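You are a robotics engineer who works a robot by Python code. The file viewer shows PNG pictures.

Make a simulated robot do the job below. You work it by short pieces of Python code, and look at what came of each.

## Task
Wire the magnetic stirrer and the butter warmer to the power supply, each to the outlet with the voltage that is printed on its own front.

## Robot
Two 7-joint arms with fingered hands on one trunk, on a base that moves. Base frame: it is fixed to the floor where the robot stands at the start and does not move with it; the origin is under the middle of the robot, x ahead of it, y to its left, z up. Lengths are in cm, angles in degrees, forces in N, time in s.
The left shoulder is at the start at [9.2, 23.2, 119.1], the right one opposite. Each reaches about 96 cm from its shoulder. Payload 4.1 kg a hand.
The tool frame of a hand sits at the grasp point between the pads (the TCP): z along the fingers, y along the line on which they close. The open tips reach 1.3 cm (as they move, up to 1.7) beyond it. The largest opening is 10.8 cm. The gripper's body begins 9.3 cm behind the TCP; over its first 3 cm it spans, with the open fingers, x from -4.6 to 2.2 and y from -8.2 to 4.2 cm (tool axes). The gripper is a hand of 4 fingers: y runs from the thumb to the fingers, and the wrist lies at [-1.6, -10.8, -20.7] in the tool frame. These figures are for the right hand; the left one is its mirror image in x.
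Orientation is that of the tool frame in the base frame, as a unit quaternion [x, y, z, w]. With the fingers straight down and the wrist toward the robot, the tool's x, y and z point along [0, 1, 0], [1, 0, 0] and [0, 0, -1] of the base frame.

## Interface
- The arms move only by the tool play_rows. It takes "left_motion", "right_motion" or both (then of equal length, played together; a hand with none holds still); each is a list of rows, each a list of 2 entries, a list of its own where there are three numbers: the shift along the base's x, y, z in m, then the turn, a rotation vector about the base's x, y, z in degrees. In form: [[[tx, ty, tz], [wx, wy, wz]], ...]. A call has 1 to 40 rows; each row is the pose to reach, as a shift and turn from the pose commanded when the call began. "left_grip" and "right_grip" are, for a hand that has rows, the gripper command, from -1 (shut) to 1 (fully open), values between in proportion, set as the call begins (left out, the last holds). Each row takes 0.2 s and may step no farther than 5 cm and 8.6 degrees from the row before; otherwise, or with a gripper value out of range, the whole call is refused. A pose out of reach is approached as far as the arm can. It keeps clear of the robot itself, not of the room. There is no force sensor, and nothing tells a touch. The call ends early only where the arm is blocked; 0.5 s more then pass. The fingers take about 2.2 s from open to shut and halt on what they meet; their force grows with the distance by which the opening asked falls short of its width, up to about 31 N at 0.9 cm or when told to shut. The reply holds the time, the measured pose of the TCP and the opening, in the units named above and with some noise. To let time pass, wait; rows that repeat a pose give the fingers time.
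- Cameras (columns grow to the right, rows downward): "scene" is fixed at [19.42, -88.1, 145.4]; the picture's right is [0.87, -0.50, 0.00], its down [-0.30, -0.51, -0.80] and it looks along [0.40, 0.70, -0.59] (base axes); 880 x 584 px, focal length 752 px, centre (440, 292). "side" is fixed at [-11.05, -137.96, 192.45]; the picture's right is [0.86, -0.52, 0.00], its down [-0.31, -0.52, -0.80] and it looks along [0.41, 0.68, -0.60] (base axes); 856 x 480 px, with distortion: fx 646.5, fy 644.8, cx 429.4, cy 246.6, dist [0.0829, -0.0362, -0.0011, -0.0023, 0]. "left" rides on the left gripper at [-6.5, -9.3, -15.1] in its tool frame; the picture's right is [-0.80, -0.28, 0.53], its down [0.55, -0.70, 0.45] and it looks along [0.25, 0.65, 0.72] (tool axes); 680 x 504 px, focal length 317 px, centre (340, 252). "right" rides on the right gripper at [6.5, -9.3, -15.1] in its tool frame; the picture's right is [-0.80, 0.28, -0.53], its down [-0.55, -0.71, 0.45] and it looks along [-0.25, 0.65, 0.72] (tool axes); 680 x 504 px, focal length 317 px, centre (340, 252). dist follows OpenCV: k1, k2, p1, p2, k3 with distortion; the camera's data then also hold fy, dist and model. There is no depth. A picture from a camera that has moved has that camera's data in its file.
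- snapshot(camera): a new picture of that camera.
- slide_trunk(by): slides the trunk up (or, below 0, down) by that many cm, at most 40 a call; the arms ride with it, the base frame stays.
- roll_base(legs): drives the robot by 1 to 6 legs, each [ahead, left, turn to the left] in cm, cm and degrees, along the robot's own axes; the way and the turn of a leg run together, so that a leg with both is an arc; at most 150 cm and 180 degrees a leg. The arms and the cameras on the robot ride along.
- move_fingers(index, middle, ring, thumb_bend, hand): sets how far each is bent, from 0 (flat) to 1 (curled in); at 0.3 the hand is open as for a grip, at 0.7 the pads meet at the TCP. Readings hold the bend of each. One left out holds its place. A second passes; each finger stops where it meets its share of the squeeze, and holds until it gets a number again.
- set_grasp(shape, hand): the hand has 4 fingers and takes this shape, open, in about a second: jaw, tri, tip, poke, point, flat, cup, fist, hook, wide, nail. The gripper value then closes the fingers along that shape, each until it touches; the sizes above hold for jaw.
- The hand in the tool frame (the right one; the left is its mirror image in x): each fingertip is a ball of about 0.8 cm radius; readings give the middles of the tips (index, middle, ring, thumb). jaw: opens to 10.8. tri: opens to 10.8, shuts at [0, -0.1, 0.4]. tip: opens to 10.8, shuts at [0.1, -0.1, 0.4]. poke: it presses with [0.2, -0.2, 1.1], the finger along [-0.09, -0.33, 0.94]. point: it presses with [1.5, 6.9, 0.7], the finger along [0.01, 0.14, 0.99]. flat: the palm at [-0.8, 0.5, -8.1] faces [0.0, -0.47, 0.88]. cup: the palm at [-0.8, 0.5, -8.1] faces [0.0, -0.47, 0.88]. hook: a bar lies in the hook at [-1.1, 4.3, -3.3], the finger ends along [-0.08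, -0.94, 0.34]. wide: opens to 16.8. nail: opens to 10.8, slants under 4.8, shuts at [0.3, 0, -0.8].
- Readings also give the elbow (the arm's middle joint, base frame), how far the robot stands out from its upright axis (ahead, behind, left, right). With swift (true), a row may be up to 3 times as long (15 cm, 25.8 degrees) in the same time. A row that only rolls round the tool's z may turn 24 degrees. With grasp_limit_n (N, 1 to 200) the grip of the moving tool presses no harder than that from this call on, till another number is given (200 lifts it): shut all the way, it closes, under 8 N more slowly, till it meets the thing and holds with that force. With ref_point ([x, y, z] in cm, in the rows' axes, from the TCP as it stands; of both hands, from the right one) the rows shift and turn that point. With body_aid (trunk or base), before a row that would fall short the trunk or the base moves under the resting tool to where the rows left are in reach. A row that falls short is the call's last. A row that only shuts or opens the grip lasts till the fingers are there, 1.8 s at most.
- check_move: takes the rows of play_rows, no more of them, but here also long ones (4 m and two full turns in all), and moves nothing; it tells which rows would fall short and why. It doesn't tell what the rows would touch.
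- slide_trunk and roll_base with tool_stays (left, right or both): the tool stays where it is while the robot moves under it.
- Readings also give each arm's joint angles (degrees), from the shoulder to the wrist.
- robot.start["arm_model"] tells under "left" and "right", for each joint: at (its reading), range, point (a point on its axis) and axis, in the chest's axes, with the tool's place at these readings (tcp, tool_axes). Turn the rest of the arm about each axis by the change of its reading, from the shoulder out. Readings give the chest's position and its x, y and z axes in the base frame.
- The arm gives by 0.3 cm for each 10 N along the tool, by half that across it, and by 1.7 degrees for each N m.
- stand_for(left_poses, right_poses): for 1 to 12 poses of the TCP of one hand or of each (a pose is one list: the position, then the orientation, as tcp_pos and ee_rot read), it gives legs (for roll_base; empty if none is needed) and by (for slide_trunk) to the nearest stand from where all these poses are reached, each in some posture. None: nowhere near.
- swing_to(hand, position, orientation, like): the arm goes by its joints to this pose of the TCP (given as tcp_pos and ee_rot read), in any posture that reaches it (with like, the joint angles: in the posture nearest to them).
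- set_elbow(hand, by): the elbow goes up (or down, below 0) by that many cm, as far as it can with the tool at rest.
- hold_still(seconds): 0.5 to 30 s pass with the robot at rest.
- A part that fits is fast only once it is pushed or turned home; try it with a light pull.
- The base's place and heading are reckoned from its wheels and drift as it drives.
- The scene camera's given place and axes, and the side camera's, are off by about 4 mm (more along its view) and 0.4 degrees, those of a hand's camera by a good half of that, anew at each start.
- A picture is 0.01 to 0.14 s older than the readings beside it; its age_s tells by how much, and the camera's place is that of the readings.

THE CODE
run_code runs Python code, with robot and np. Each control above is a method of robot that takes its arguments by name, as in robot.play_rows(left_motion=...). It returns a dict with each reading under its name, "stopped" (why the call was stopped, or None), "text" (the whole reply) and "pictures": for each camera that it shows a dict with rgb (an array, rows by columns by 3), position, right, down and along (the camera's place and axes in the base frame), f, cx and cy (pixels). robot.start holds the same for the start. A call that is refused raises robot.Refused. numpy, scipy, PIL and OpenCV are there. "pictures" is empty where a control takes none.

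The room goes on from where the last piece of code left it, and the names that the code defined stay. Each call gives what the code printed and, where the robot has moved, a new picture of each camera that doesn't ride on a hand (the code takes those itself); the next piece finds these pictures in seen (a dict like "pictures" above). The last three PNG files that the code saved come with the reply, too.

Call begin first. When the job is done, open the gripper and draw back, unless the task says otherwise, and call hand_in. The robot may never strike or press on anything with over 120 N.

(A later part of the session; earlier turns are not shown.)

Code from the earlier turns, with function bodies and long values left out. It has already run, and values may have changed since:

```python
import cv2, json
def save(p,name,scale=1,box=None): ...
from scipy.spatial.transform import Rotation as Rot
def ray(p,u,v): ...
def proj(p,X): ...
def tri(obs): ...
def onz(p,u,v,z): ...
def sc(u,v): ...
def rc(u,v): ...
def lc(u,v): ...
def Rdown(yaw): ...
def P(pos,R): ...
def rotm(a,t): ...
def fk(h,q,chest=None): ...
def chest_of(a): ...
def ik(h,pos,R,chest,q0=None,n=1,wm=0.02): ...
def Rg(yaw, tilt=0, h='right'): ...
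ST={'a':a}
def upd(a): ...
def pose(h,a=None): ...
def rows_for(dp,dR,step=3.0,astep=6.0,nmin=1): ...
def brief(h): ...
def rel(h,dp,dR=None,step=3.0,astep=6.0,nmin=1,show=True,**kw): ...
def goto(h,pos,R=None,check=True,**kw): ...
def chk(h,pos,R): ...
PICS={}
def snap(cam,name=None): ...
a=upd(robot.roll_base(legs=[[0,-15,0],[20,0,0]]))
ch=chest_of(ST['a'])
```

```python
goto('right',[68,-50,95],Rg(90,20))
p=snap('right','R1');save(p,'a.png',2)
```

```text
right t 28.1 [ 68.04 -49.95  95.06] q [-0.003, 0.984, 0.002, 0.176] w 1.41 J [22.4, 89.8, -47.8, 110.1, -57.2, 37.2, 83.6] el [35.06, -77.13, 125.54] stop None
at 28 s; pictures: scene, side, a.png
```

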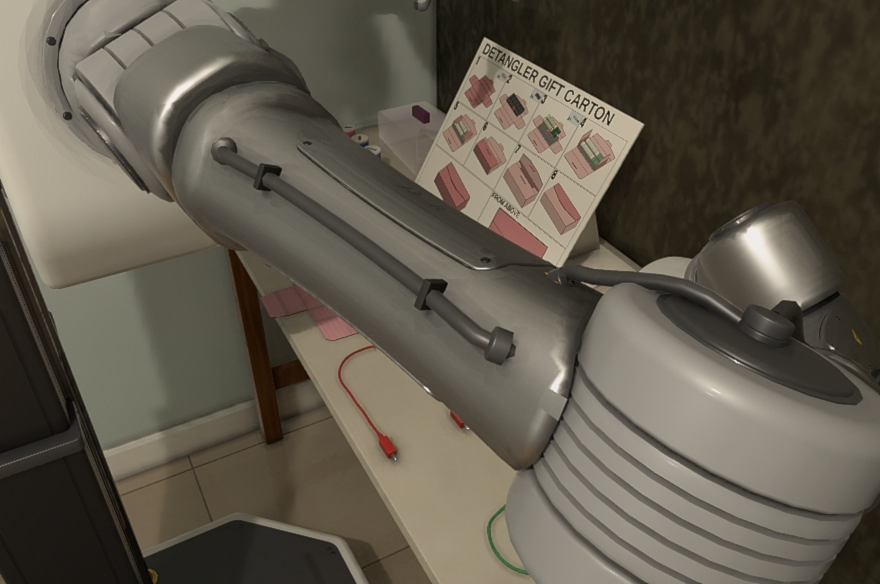

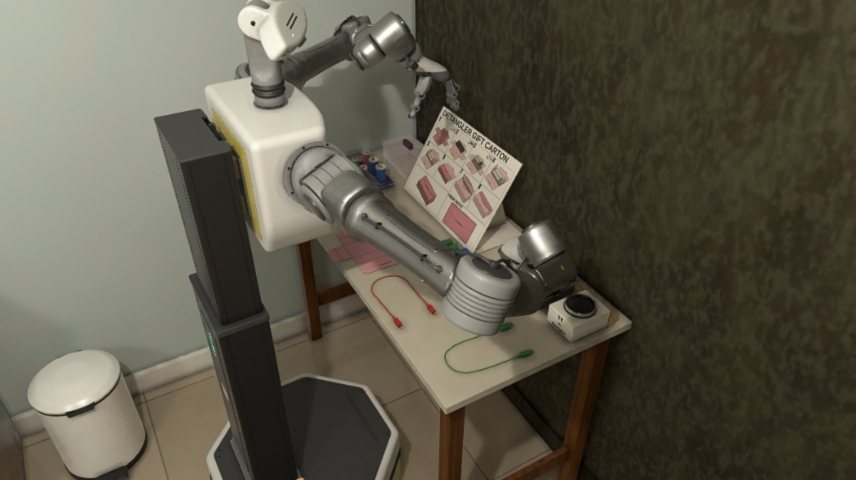

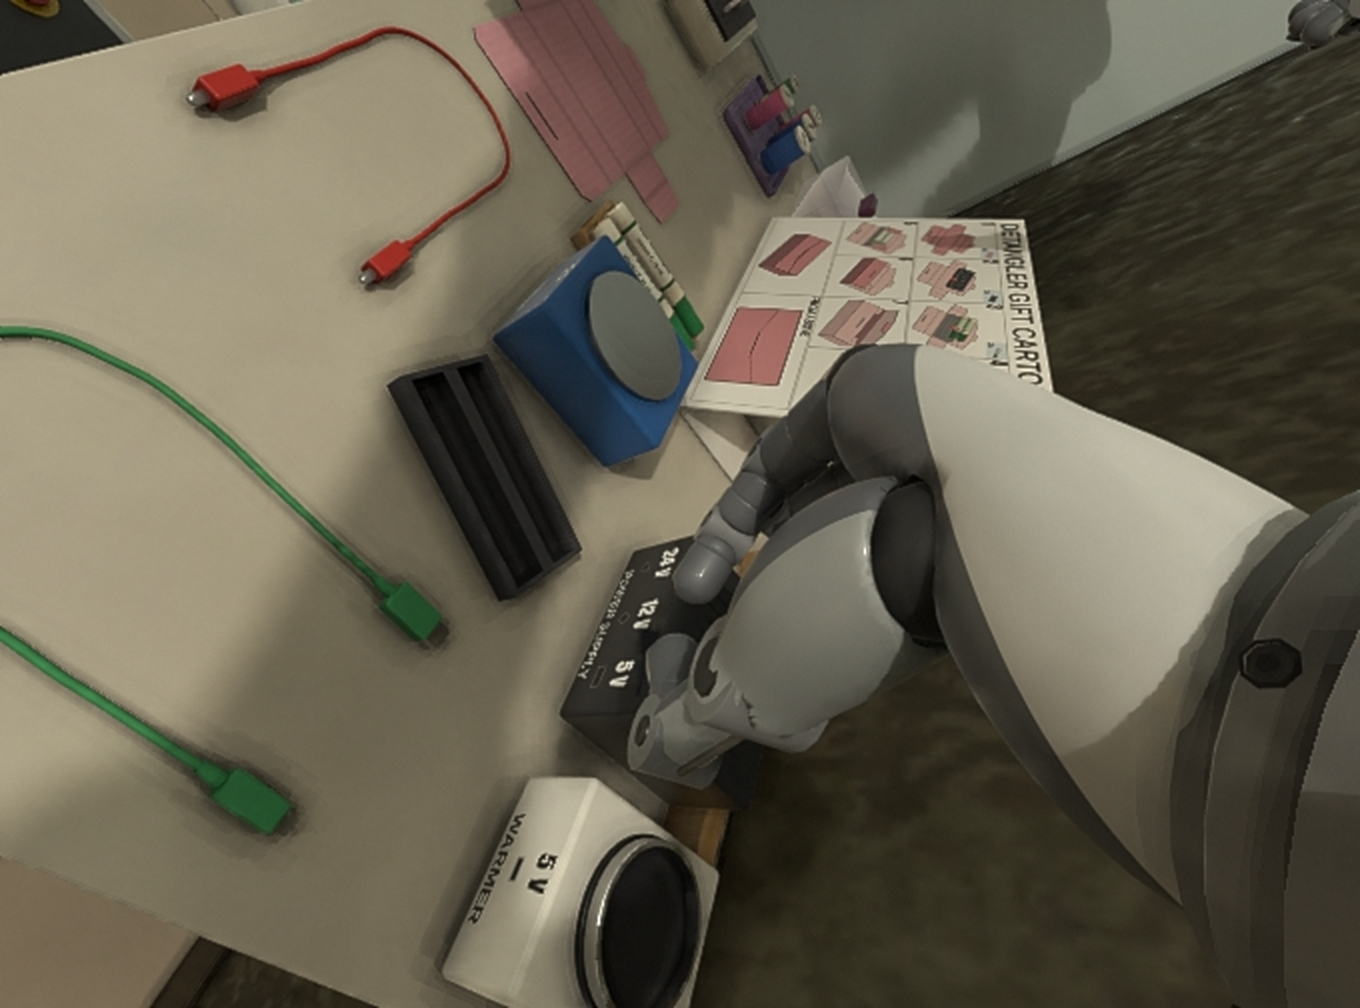

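```python
def cam_in_tool(p):
    t,R=p['tcp'];Rm=R.as_matrix()
    return Rm.T@(p['position']-t),Rm.T@np.array([p['right'],p['down'],p['along']]).T
print(cam_in_tool(PICS['R1']))
def ortho(M):
    u,s_,v=np.linalg.svd(M);return u@v
CT={'right':(np.array([6.5,-9.3,-15.1]),ortho(cam_in_tool(PICS['R1'])[1]))}
Mx=np.diag([-1,1,1.])
CT['left']=(Mx@CT['right'][0],Mx@CT['right'][1]@np.diag([-1,1,1.]))
print(CT['left'])
# hand spheres (right), pinch shape about 3 cm open
HS=np.array([[0,2,0,1.3],[0,-2,0,1.3],[0,-3.6,-1,1.3],[0,3.6,-1,1.3],[0,-4,-3.5,1.6],[0,4.5,-3.5,1.5],[-1,-4,-6.5,2.2],[0.5,4.5,-7,1.8],[-2.8,1,-4.5,1.7],[-3,4,-5,1.7],[-3,4,-8,2.2],
 [-1.3,1.5,-9.5,3.7],[-1.3,-2,-11,3.9],[-1.3,-5,-13,4.2],[-1.6,-7.6,-16.3,4.8],[-1.6,-10.8,-20.7,6],[-1.6,-13.5,-24.3,5.5],[6.5,-9.3,-15.1,2.5],[7,-10.6,-16.5,2.5]])
BOX={'table':([41,-63,70],[95,65,76.6]),'wall':([95.5,-200,0],[120,200,250]),'supply':([77.8,-46.8,76],[90,-32.5,82.6]),'warmer':([77.5,-60.5,76],[90,-49,83]),
'stirrer':([60.3,-30.6,76],[71.5,-19,82.2]),'tray':([58.5,-43.5,76],[73.5,-33,78.5]),'markers':([60,-18,76],[74,-9,80]),'b1':([76,-18.5,76],[95,20,85]),'b2':([81,-18.5,76],[95,20,94]),'b3':([86,-18.5,76],[95,20,103.5]),'misc':([42,15,76],[95,60,88])}
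def spheres(h,pos,R,q=None,chest=None):
    S=HS.copy()
    if h=='left': S[:,0]*=-1
    Rm=R.as_matrix() if hasattr(R,'as_matrix') else R
    S[:,:3]=S[:,:3]@Rm.T+pos
    if q is not None:
        _,_,pts,ax=fk(h,q,chest or chest_of(ST['a']))
        ex=[np.r_[pts[3]+(pts[5]-pts[3])*t,7.5 if t<.3 else 6.5] for t in np.linspace(0,.85,6)]
        ex+=[np.r_[pts[5]+sg*6*ax[5],4.5] for sg in(1,-1)]
        S=np.vstack([S,ex])
    return S
def clear(S,skip=()):
    best=(99,None,None)
    for n,(lo,hi) in BOX.items():
        if n in skip: continue
        d=np.linalg.norm(np.maximum(np.maximum(lo-S[:,:3],S[:,:3]-hi),0),axis=1)-S[:,3]
        i=d.argmin()
        if d[i]<best[0]: best=(round(d[i],1),n,int(i))
    return best
def between(S1,S2):
    D=np.linalg.norm(S1[:,None,:3]-S2[None,:,:3],axis=2)-S1[:,None,3]-S2[None,:,3]
    return round(D.min(),1),np.unravel_index(D.argmin(),D.shape)
def curS(h):
    p,R=pose(h);return spheres(h,p,R,ST['a'][h+'_joint angles'])
def view_pose(h,C,T,uv,roll):
    C=np.array(C,float);d=np.array(T,float)-C;d/=np.linalg.norm(d)
    c=np.array([(uv[0]-340)/317.,(uv[1]-252)/317.,1]);c/=np.linalg.norm(c)
    side=np.array([1,0,0.]) if h=='right' else np.array([-1,0,0.])
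    def fr(z,x):
        x=x-z*(x@z);x/=np.linalg.norm(x);return np.array([x,np.cross(z,x),z]).T
    up=np.array([0,0,1.]) if abs(d[2])<.97 else np.array([1,0,0.])
    Rc=rotm(d,np.radians(roll))@fr(d,up)@fr(c,side).T
    Rt=Rc@CT[h][1].T
    return C-Rt@CT[h][0],Rot.from_matrix(Rt)
def plan_view(h,C,T,us=(120,170,220),vs=(150,252,350),rolls=range(-90,91,15),minc=2.5,other=None,top=4):
    cand=[];p0,R0_=pose(h);q0=ST['a'][h+'_joint angles'];ch=chest_of(ST['a'])
    for u in us:
        for v in vs:
            for ro in rolls:
                uv=(u if h=='right' else 680-u,v)
                pos,R=view_pose(h,C,T,uv,ro);S=spheres(h,pos,R);c=clear(S)
                if c[0]<minc: continue
                if other is not None and between(S,other)[0]<minc: continue
                cand.append(((R*R0_.inv()).magnitude()*57.3,uv,ro,pos,R))
    cand.sort(key=lambda x:x[0]);out=[]
    for ang,uv,ro,pos,R in cand[:25]:
        o=ik(h,pos,R,ch,q0=q0)
        if not o or o[0][0]<6: continue
        S=spheres(h,pos,R,o[0][1]);c=clear(S);b=between(S,other)[0] if other is not None else 99
        if c[0]<minc-.5 or b<minc-.5: continue
        print(len(out),'ang',round(ang),uv,ro,'pos',pos.round(1),'clear',c,b,'margin',round(o[0][0]),o[0][1].round(),'el',o[0][2].round())
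        out.append((pos,R))
        if len(out)>=top: break
    if not out: print('none of',len(cand))
    return out
def path_clear(h,pos,R,other=None,skip=()):
    p0,R0_=pose(h);rv=(R*R0_.inv()).as_rotvec();w=(99,);b=99
    for t in np.linspace(0,1,15):
        S=spheres(h,p0+(pos-p0)*t,Rot.from_rotvec(rv*t)*R0_);c=clear(S,skip)
        if c[0]<w[0]: w=c+(round(t,2),)
        if other is not None: b=min(b,between(S,other)[0])
    return w,b
V1=plan_view('right',[66,-49,84],[78,-46,79.2])
```

```text
(array([  6.402,  -9.231, -15.134]), array([[-0.799, -0.547, -0.249],
       [ 0.283, -0.708,  0.647],
       [-0.53 ,  0.447,  0.721]]))
(array([ -6.5,  -9.3, -15.1]), array([[-0.799,  0.547,  0.249],
       [-0.283, -0.708,  0.647],
       [ 0.53 ,  0.447,  0.721]]))
0 ang 53 (120, 350) -15 pos [ 82.5 -40.2  87.1] clear (np.float64(2.9), 'supply', 1) 99 margin 53 [  1.  33. -18.  91. -61.  23.  17.] el [ 31. -60.  94.]
1 ang 54 (120, 350) 0 pos [ 83.4 -42.7  87.8] clear (np.float64(3.0), 'supply', 2) 99 margin 52 [ -0.  29. -12.  90. -55.  24.  21.] el [ 30. -57.  92.]
2 ang 59 (170, 252) -30 pos [ 83.8 -43.4  86.7] clear (np.float64(2.8), 'supply', 0) 99 margin 50 [ 19.  58. -56.  94. -84. -21.  59.] el [ 40. -70. 106.]
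3 ang 61 (120, 252) -15 pos [ 83.9 -45.4  88.7] clear (np.float64(3.8), 'warmer', 2) 99 margin 52 [ 24.  63. -63.  92. -93. -34.  87.] el [ 41. -71. 110.]
at 28 s; pictures: none, as the robot has not moved
```

```python
def go_via(h,pos,R,lift=6,**kw):
    p0,_=pose(h)
    mid=np.array([pos[0],pos[1],max(pos[2]+lift,p0[2])])
    print('path',path_clear(h,mid,R))
    a=goto(h,mid,R,show=False,**kw)
    if np.linalg.norm(pose(h)[0]-mid)>1 or a['stopped']: brief(h);raise SystemExit('short')
    goto(h,pos,R,step=2)
    print('clear now',clear(curS(h)))
def upright(p,T,span=8,size=800,up=(0,0,1)):
    # virtual pinhole looking straight at T, span cm wide at T
    C=p['position'];d=np.array(T,float)-C;D=np.linalg.norm(d);d/=D
    r_=np.cross(d,up);r_/=np.linalg.norm(r_);dn=np.cross(d,r_);f=size*D/span
    q=dict(position=C,right=r_,down=dn,along=d,f=f,cx=size/2,cy=size/2)
    uu,vv=np.meshgrid(np.arange(size),np.arange(size))
    X=C+d+((uu.ravel()-size/2)/f)[:,None]*r_+((vv.ravel()-size/2)/f)[:,None]*dn
    m=proj(p,X).astype(np.float32).reshape(size,size,2)
    q['rgb']=cv2.remap(p['rgb'],m[...,0],m[...,1],cv2.INTER_CUBIC);q['src']=p
    return q
def gam(im,g=.6): return (255*(im/255.)**g).astype(np.uint8)
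go_via('right',*V1[0])
p=snap('right','R2');save(p,'a.png',1.5)
save(gam(upright(p,[78,-47,79.2],22,1200)['rgb'][350:850]),'b.png')
```

```text
path ((np.float64(10.9), 'warmer', 1, np.float64(0.57)), 99)
right t 32.1 [ 82.72 -40.46  87.31] q [0.047, 0.801, 0.053, 0.594] w 1.41 J [0.4, 32.3, -16.4, 91.3, -62.9, 23.9, 17.6] el [30.51, -59.0, 93.64] stop None
clear now (np.float64(3.1), 'supply', 1)
at 32 s; pictures: scene, side, a.png, b.png
```

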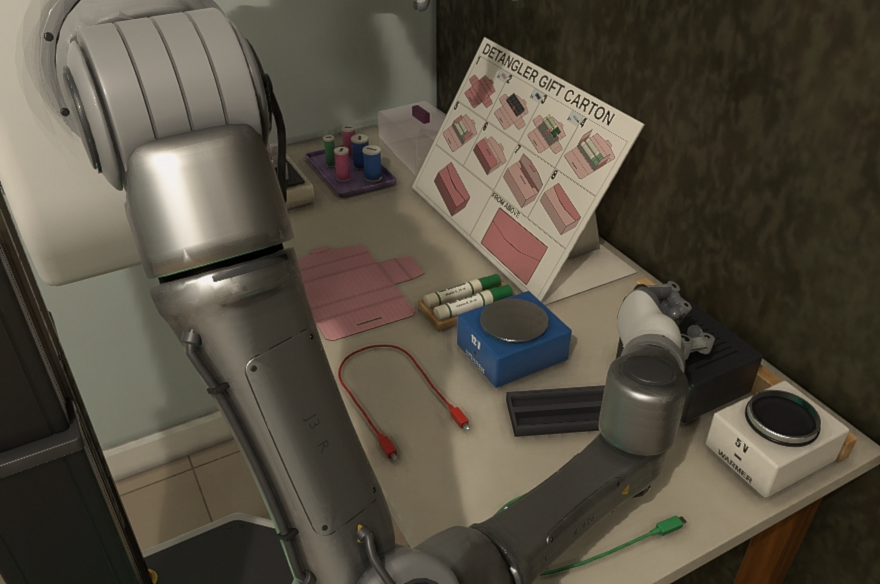

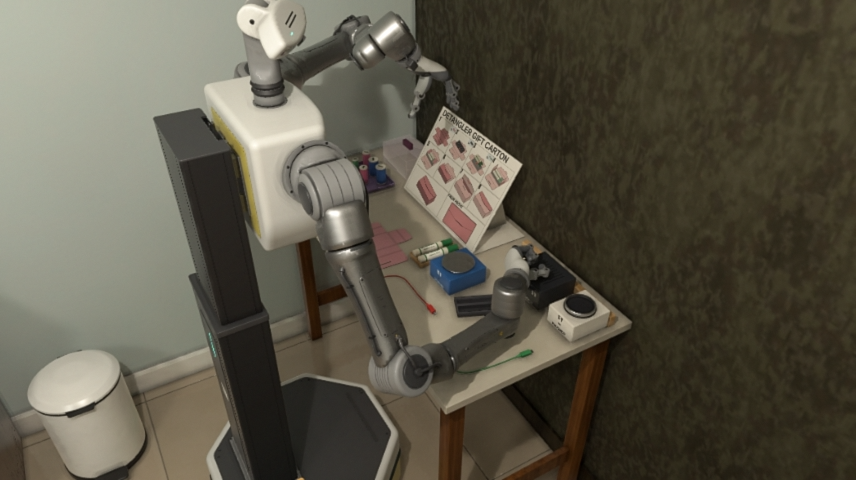

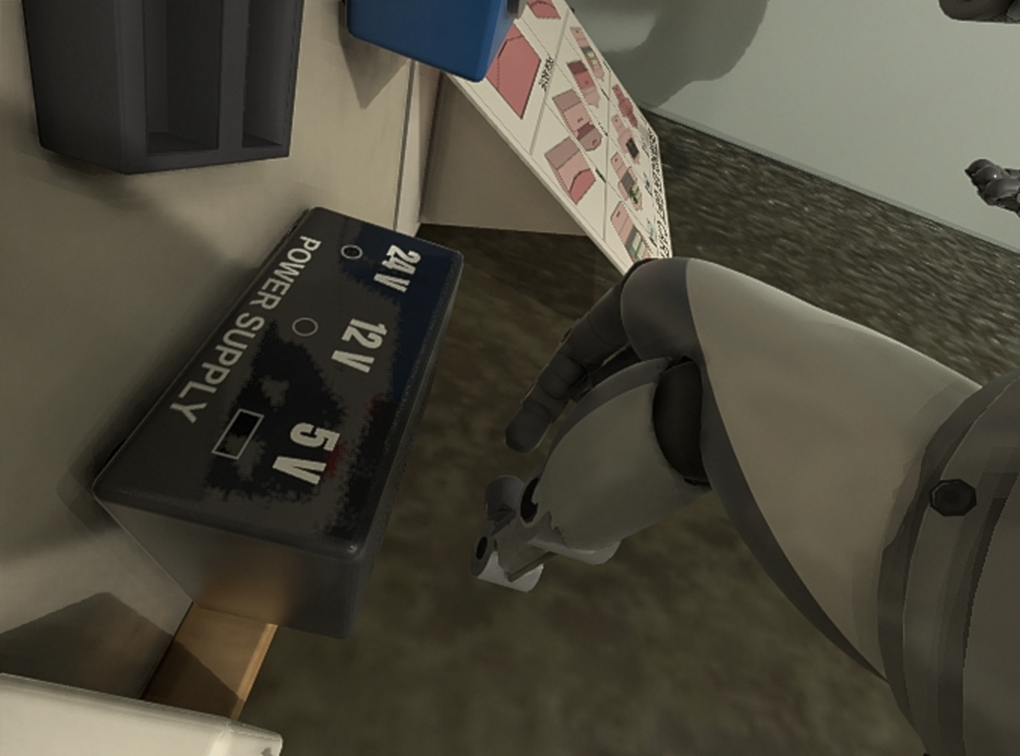

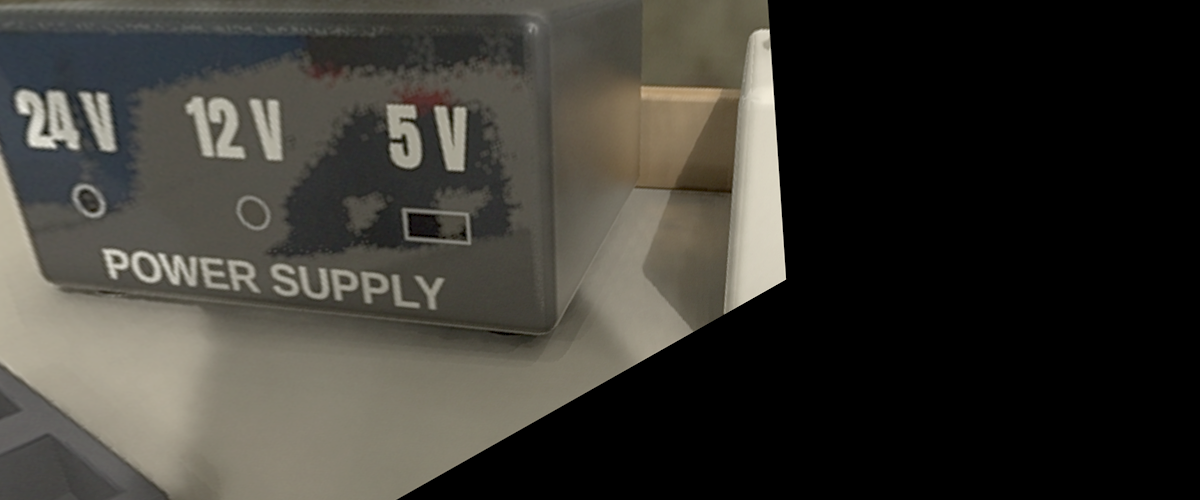

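```python
for i in range(4):
    a=robot.snapshot(camera='right');p=a['pictures']['right'];print(p['position'],p['along'],p['right'],a.get('right_tcp_pos'))
for i in range(3):
    a=upd(robot.hold_still(seconds=.5));brief('right')
def msnap(cam,name=None,n=3):
    ps=[robot.snapshot(camera=cam)['pictures'][cam] for i in range(n)]
    p=dict(ps[0]);p['rgb']=np.mean([q['rgb'] for q in ps],0).round().astype(np.uint8)
    for k in('position','right','down','along'): p[k]=np.mean([q[k] for q in ps],0)
    if cam in('left','right'): p['tcp']=pose(cam)
    p['cam']=cam
    if name: PICS[name]=p
    return p
msnap('right','R2')
rel('right',[0,0,1.5]);
rel('right',[-1,-9,0]);print(clear(curS('right')))
p=msnap('right','R3');save(p,'a.png',1.5)
save(gam(upright(p,[78,-49,79.2],22,1200)['rgb'][350:850]),'b.png')
```

```text
[ 66.18 -49.25  84.11] [0.768 0.629 0.119] [-0.273  0.154  0.949] None
[ 66.18 -49.25  84.11] [0.768 0.629 0.119] [-0.273  0.154  0.949] None
[ 66.18 -49.25  84.11] [0.768 0.629 0.119] [-0.273  0.154  0.949] None
[ 66.18 -49.25  84.11] [0.768 0.629 0.119] [-0.273  0.154  0.949] None
right t 32.6 [ 82.72 -40.46  87.32] q [0.047, 0.802, 0.053, 0.593] w 1.41 J [0.4, 32.3, -16.4, 91.3, -62.9, 23.8, 17.6] el [30.51, -59.0, 93.64] stop None
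right t 33.1 [ 82.72 -40.47  87.31] q [0.047, 0.802, 0.053, 0.593] w 1.41 J [0.4, 32.3, -16.4, 91.3, -62.9, 23.8, 17.6] el [30.51, -59.0, 93.64] stop None
right t 33.6 [ 82.72 -40.47  87.31] q [0.047, 0.802, 0.053, 0.593] w 1.41 J [0.4, 32.3, -16.4, 91.3, -62.9, 23.8, 17.6] el [30.51, -59.0, 93.64] stop None
right t 34.2 [ 82.48 -40.44  88.66] q [0.047, 0.802, 0.052, 0.593] w 1.41 J [0.7, 34.8, -17.4, 93.7, -63.7, 22.0, 21.1] el [30.73, -60.61, 94.67] stop None
right t 35.6 [ 81.58 -49.38  88.34] q [0.047, 0.802, 0.053, 0.593] w 1.41 J [-2.5, 37.2, -8.6, 88.7, -55.2, 33.1, 13.6] el [28.51, -61.87, 95.84] stop None
(np.float64(3.8), 'warmer', 1)
at 36 s; pictures: scene, side, a.png, b.png
```

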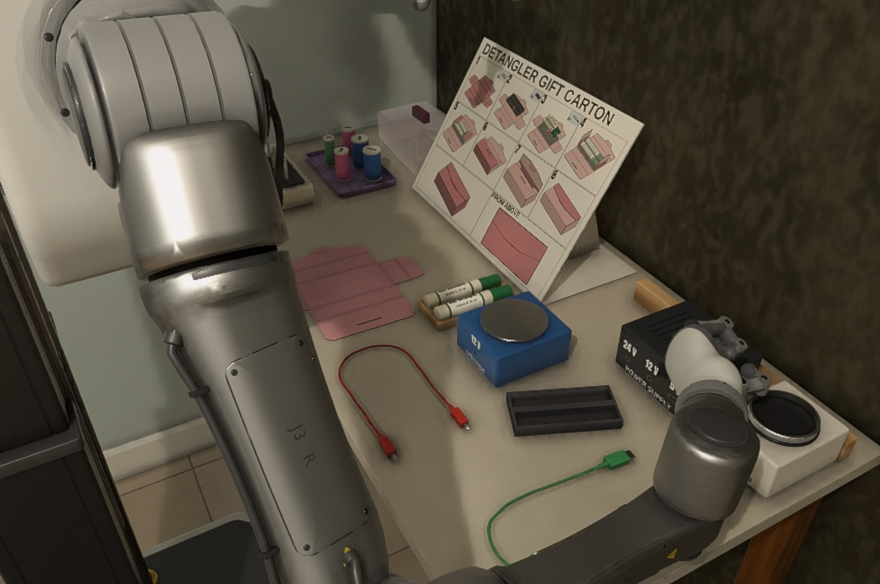

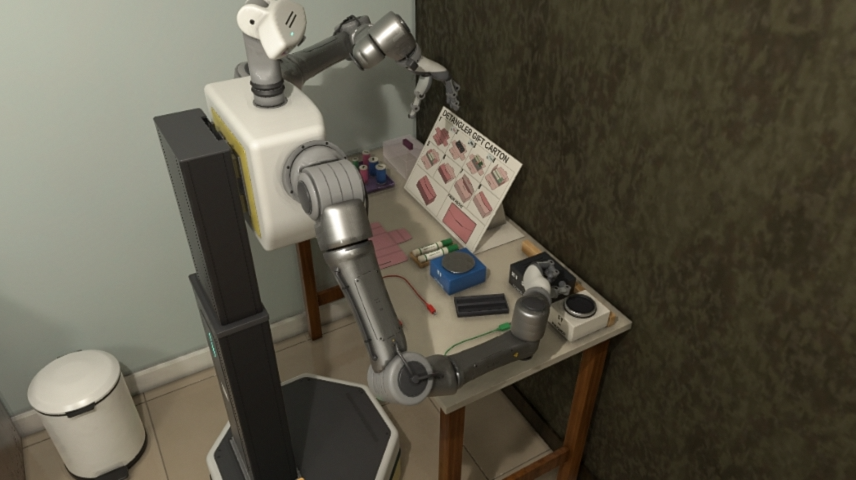

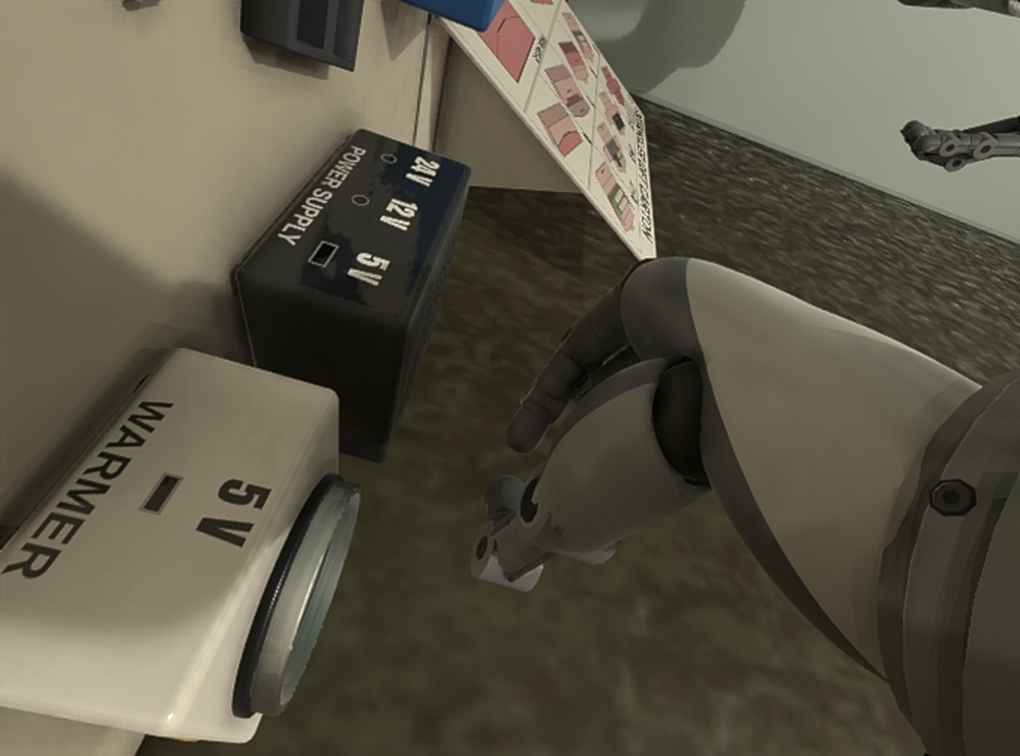

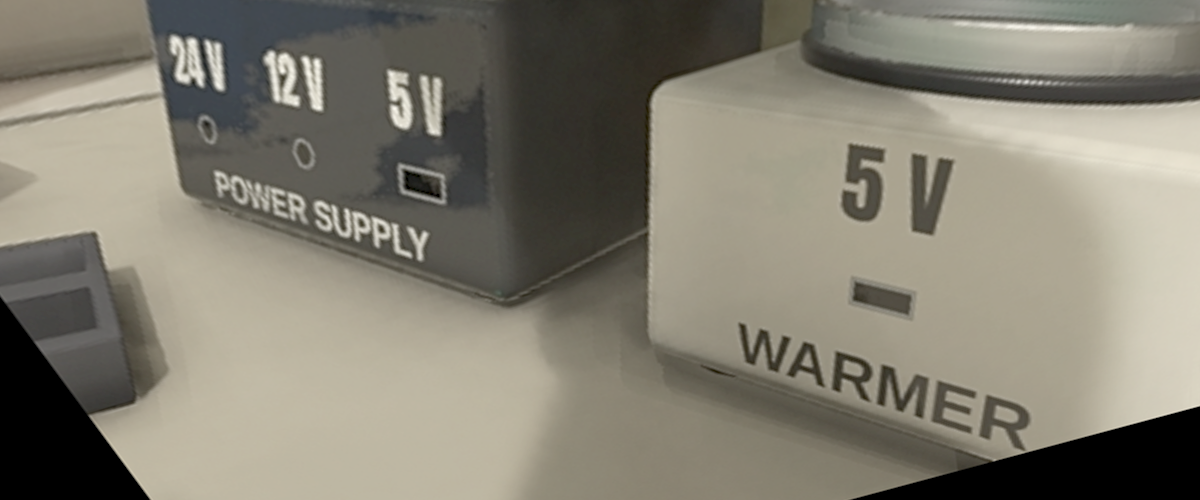

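```python
for n in['R1','R2','R3']: print(cam_in_tool(PICS[n])[0])
V=plan_view('right',[64,-62,88],[67,-52,77],rolls=range(-120,121,15))
V2=plan_view('right',[63,-51,89],[68,-52,77],rolls=range(-120,121,15))
```

```text
[  6.402  -9.231 -15.134]
[  6.647  -9.35  -15.143]
[  6.265  -9.217 -15.073]
0 ang 38 (120, 150) -30 pos [ 72.7 -45.3  86.5] clear (np.float64(4.4), 'warmer', 1) 99 margin 54 [  2.  57. -25.  90. -51.  52.   2.] el [ 31. -71. 105.]
1 ang 40 (170, 150) -30 pos [ 73.3 -45.9  84.8] clear (np.float64(2.9), 'warmer', 1) 99 margin 53 [  2.  58. -27.  91. -57.  47.   5.] el [ 31. -71. 105.]
2 ang 41 (120, 252) 0 pos [ 72.8 -45.7  84.1] clear (np.float64(2.5), 'warmer', 2) 99 margin 59 [ 11.  60. -36.  83. -46.  56.  22.] el [ 35. -71. 107.]
3 ang 44 (170, 252) 0 pos [ 72.6 -46.3  82. ] clear (np.float64(2.5), 'tray', 0) 99 margin 61 [ 13.  61. -39.  83. -51.  54.  27.] el [ 36. -72. 108.]
none of 0
at 36 s; pictures: none, as the robot has not moved
```

```python
rel('right',[0,0,5],show=False)
go_via('right',*V[0])
p=msnap('right','R4');save(p,'a.png',1.5)
save(np.hstack([gam(upright(p,[67.1,-47,77.2],7,700)['rgb'],.8),gam(upright(p,[66.2,-56.7,77.1],7,700)['rgb'],.8)]),'b.png')
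```

```text
path ((np.float64(9.0), 'warmer', 1, np.float64(0.0)), 99)
right t 39.4 [ 72.61 -45.31  86.42] q [-0.274, 0.791, 0.1, 0.538] w 1.41 J [-0.7, 51.3, -16.8, 90.0, -59.7, 57.0, 6.7] el [29.52, -68.73, 101.68] stop None
clear now (np.float64(4.4), 'warmer', 1)
at 39 s; pictures: scene, side, a.png, b.png
```

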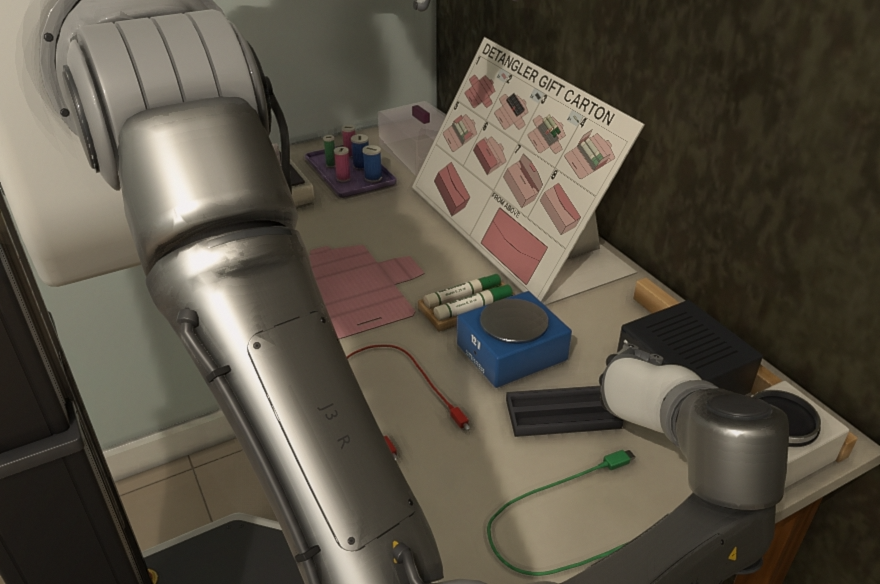

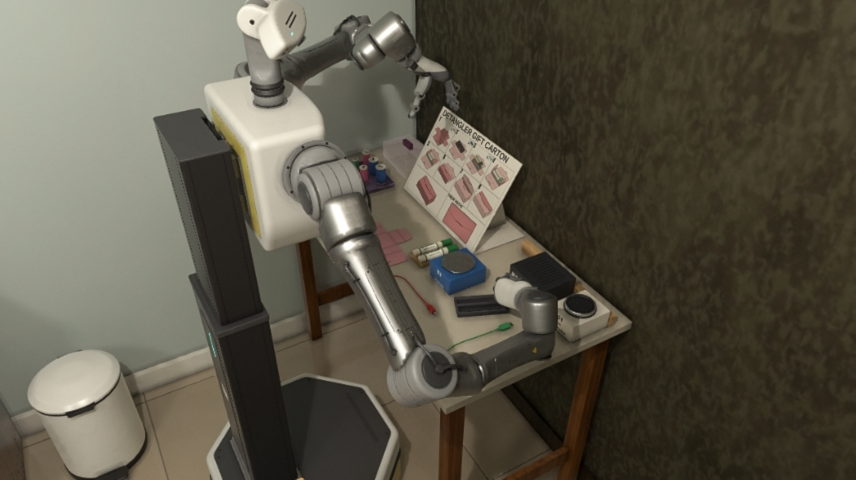

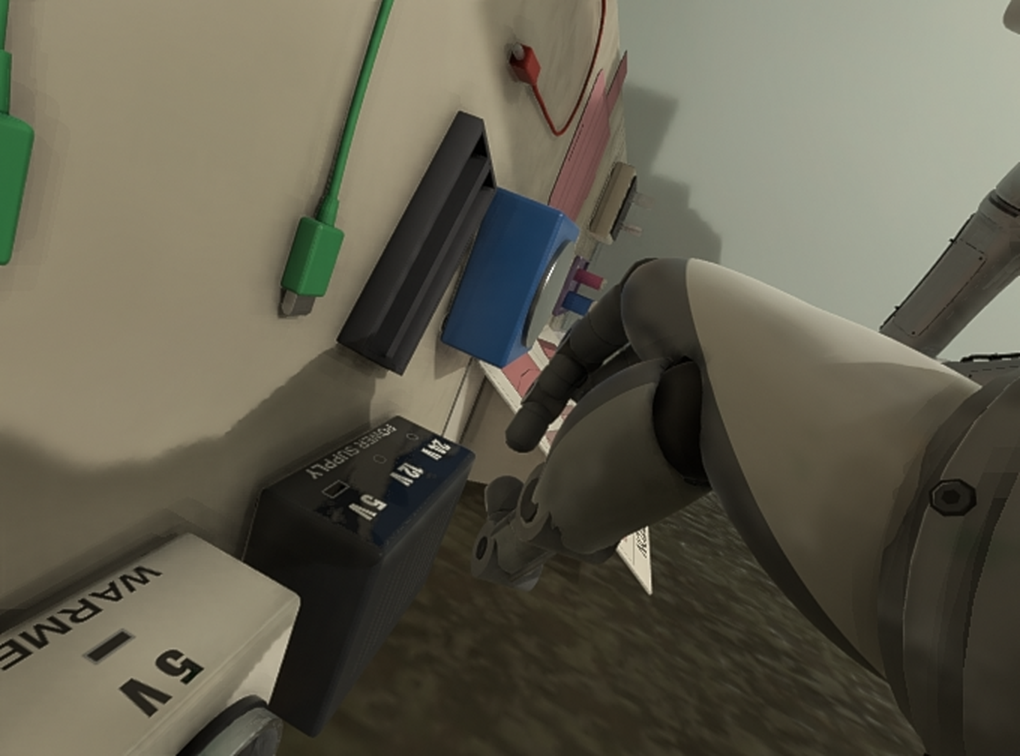

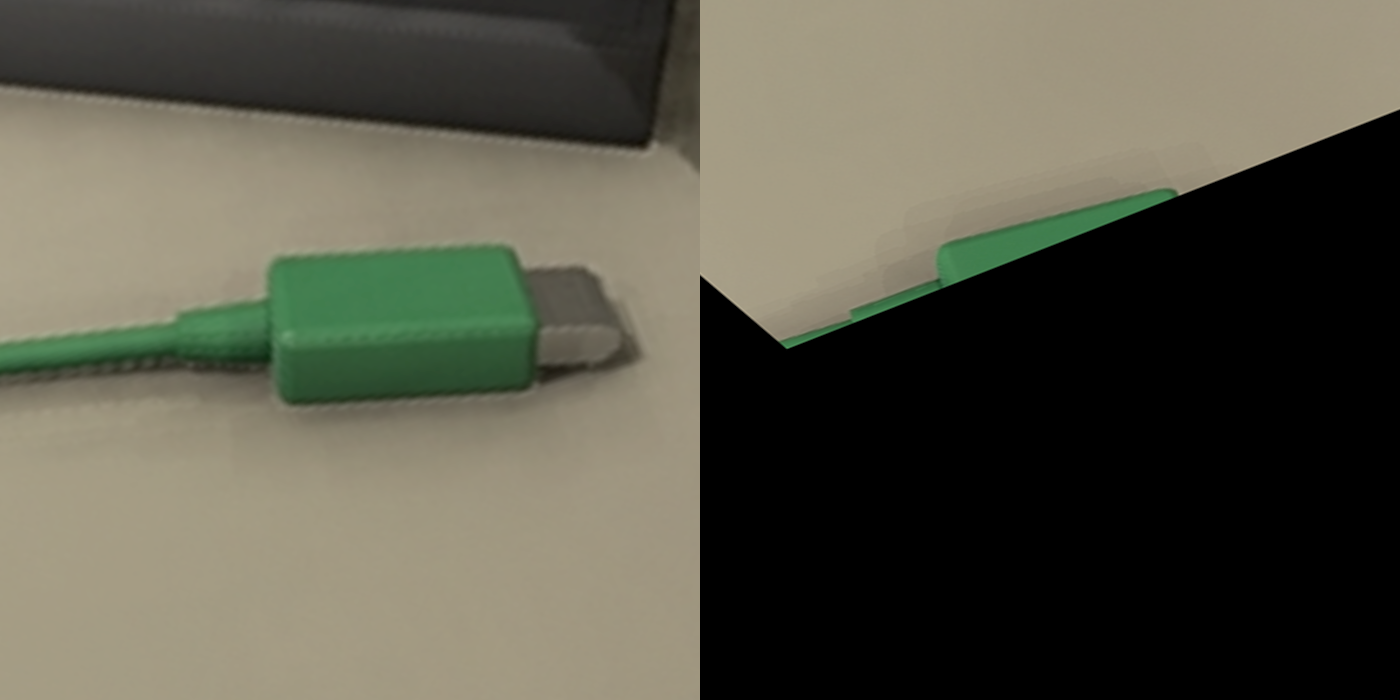

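```python
rel('right',[0,0,1],show=False)
rel('right',[0,-8,0]);print(clear(curS('right')))
p=msnap('right','R5')
b1=gam(upright(p,[66.2,-56.7,77.1],7,700)['rgb'],.8)
V=plan_view('right',[66,-53,95],[67,-52,77],rolls=range(-180,180,15),us=(170,220),vs=(200,252,300))
save(b1,'b.png')
```

```text
right t 41.2 [ 72.61 -53.12  87.47] q [-0.275, 0.791, 0.1, 0.537] w 1.41 J [-1.7, 55.3, -12.6, 82.3, -53.2, 65.4, 0.3] el [28.97, -70.62, 104.2] stop None
(np.float64(4.8), 'warmer', 1)
none of 0
at 41 s; pictures: scene, side, b.png
```

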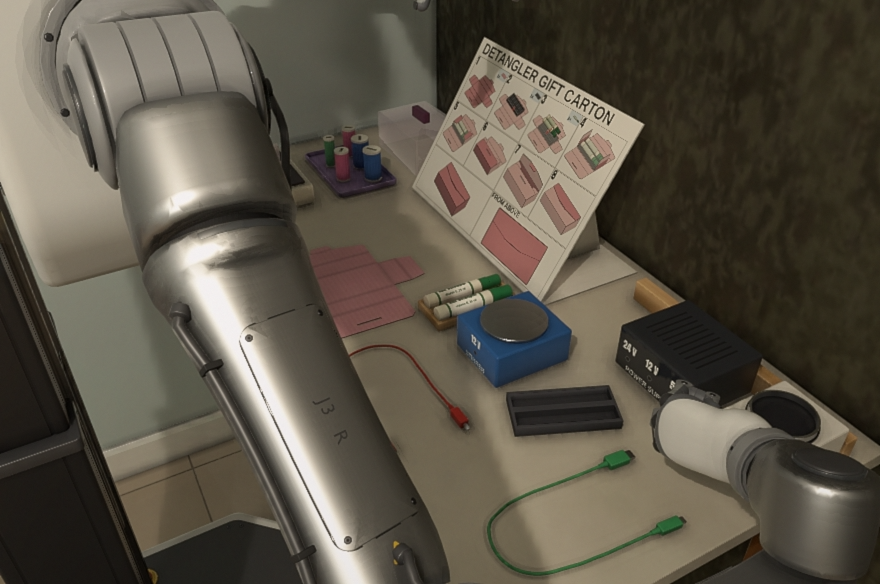

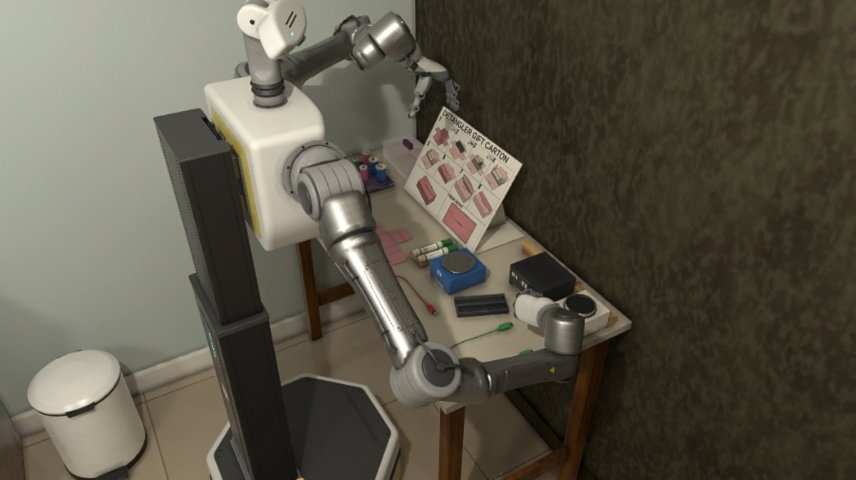

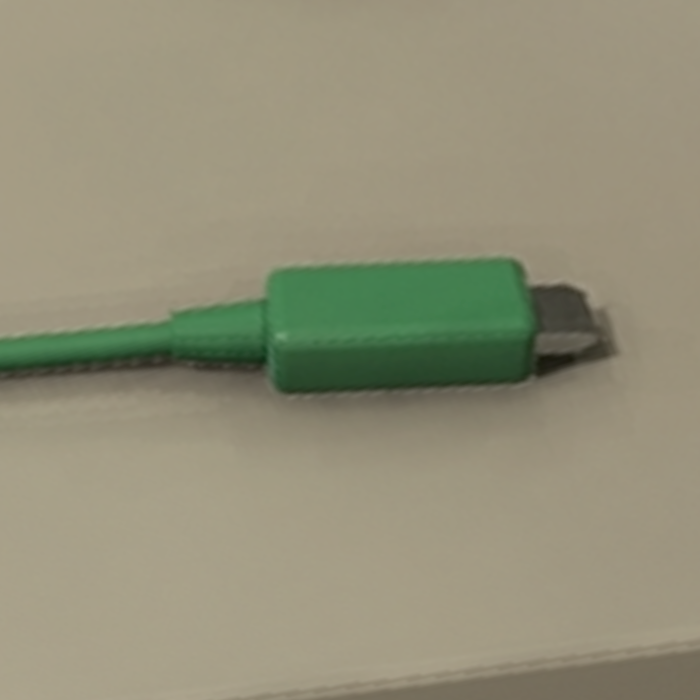

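```python
rel('right',[0,0,4],show=False)
go_via('right',np.array([72,-44,85.5]),Rg(90,10))
p=msnap('right','R6');save(p,'a.png',1.5)
def orthoimg(p,O,ex,ey,w,h,ppc):
    uu,vv=np.meshgrid((np.arange(int(w*ppc))-w*ppc/2)/ppc,(np.arange(int(h*ppc))-h*ppc/2)/ppc)
    X=np.array(O,float)+uu.ravel()[:,None]*np.array(ex,float)+vv.ravel()[:,None]*np.array(ey,float)
    m=proj(p,X).astype(np.float32).reshape(uu.shape+(2,))
    return cv2.remap(p['rgb'],m[...,0],m[...,1],cv2.INTER_CUBIC)
def grid(im,ppc,col=(255,255,0),lab=None):
    im=im.copy();h,w=im.shape[:2]
    for i in range(-40,41):
        for j in range(-40,41):
            x=int(round(w/2+i*ppc));y=int(round(h/2+j*ppc))
            if 0<=x<w and 0<=y<h: cv2.circle(im,(x,y),3 if i==j==0 else 1,col,-1)
    if lab: cv2.putText(im,lab,(5,20),0,.7,(255,0,255),2)
    return im
save(np.vstack([grid(gam(orthoimg(PICS[n],[78,-47,79.2],[0,-1,0],[0,0,-1],28,5,45)),45,lab=n) for n in['R1','R2','R3','R4','R5','R6']]),'b.png')
```

```text
path ((np.float64(8.3), 'warmer', 1, np.float64(0.0)), 99)
right t 46.2 [ 71.9  -44.07  85.39] q [0.0, 0.996, -0.001, 0.086] w 1.41 J [26.5, 65.8, -45.1, 93.9, -76.9, 52.8, 98.7] el [42.21, -72.17, 112.79] stop None
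clear now (np.float64(5.2), 'supply', 0)
at 46 s; pictures: scene, side, a.png, b.png
```

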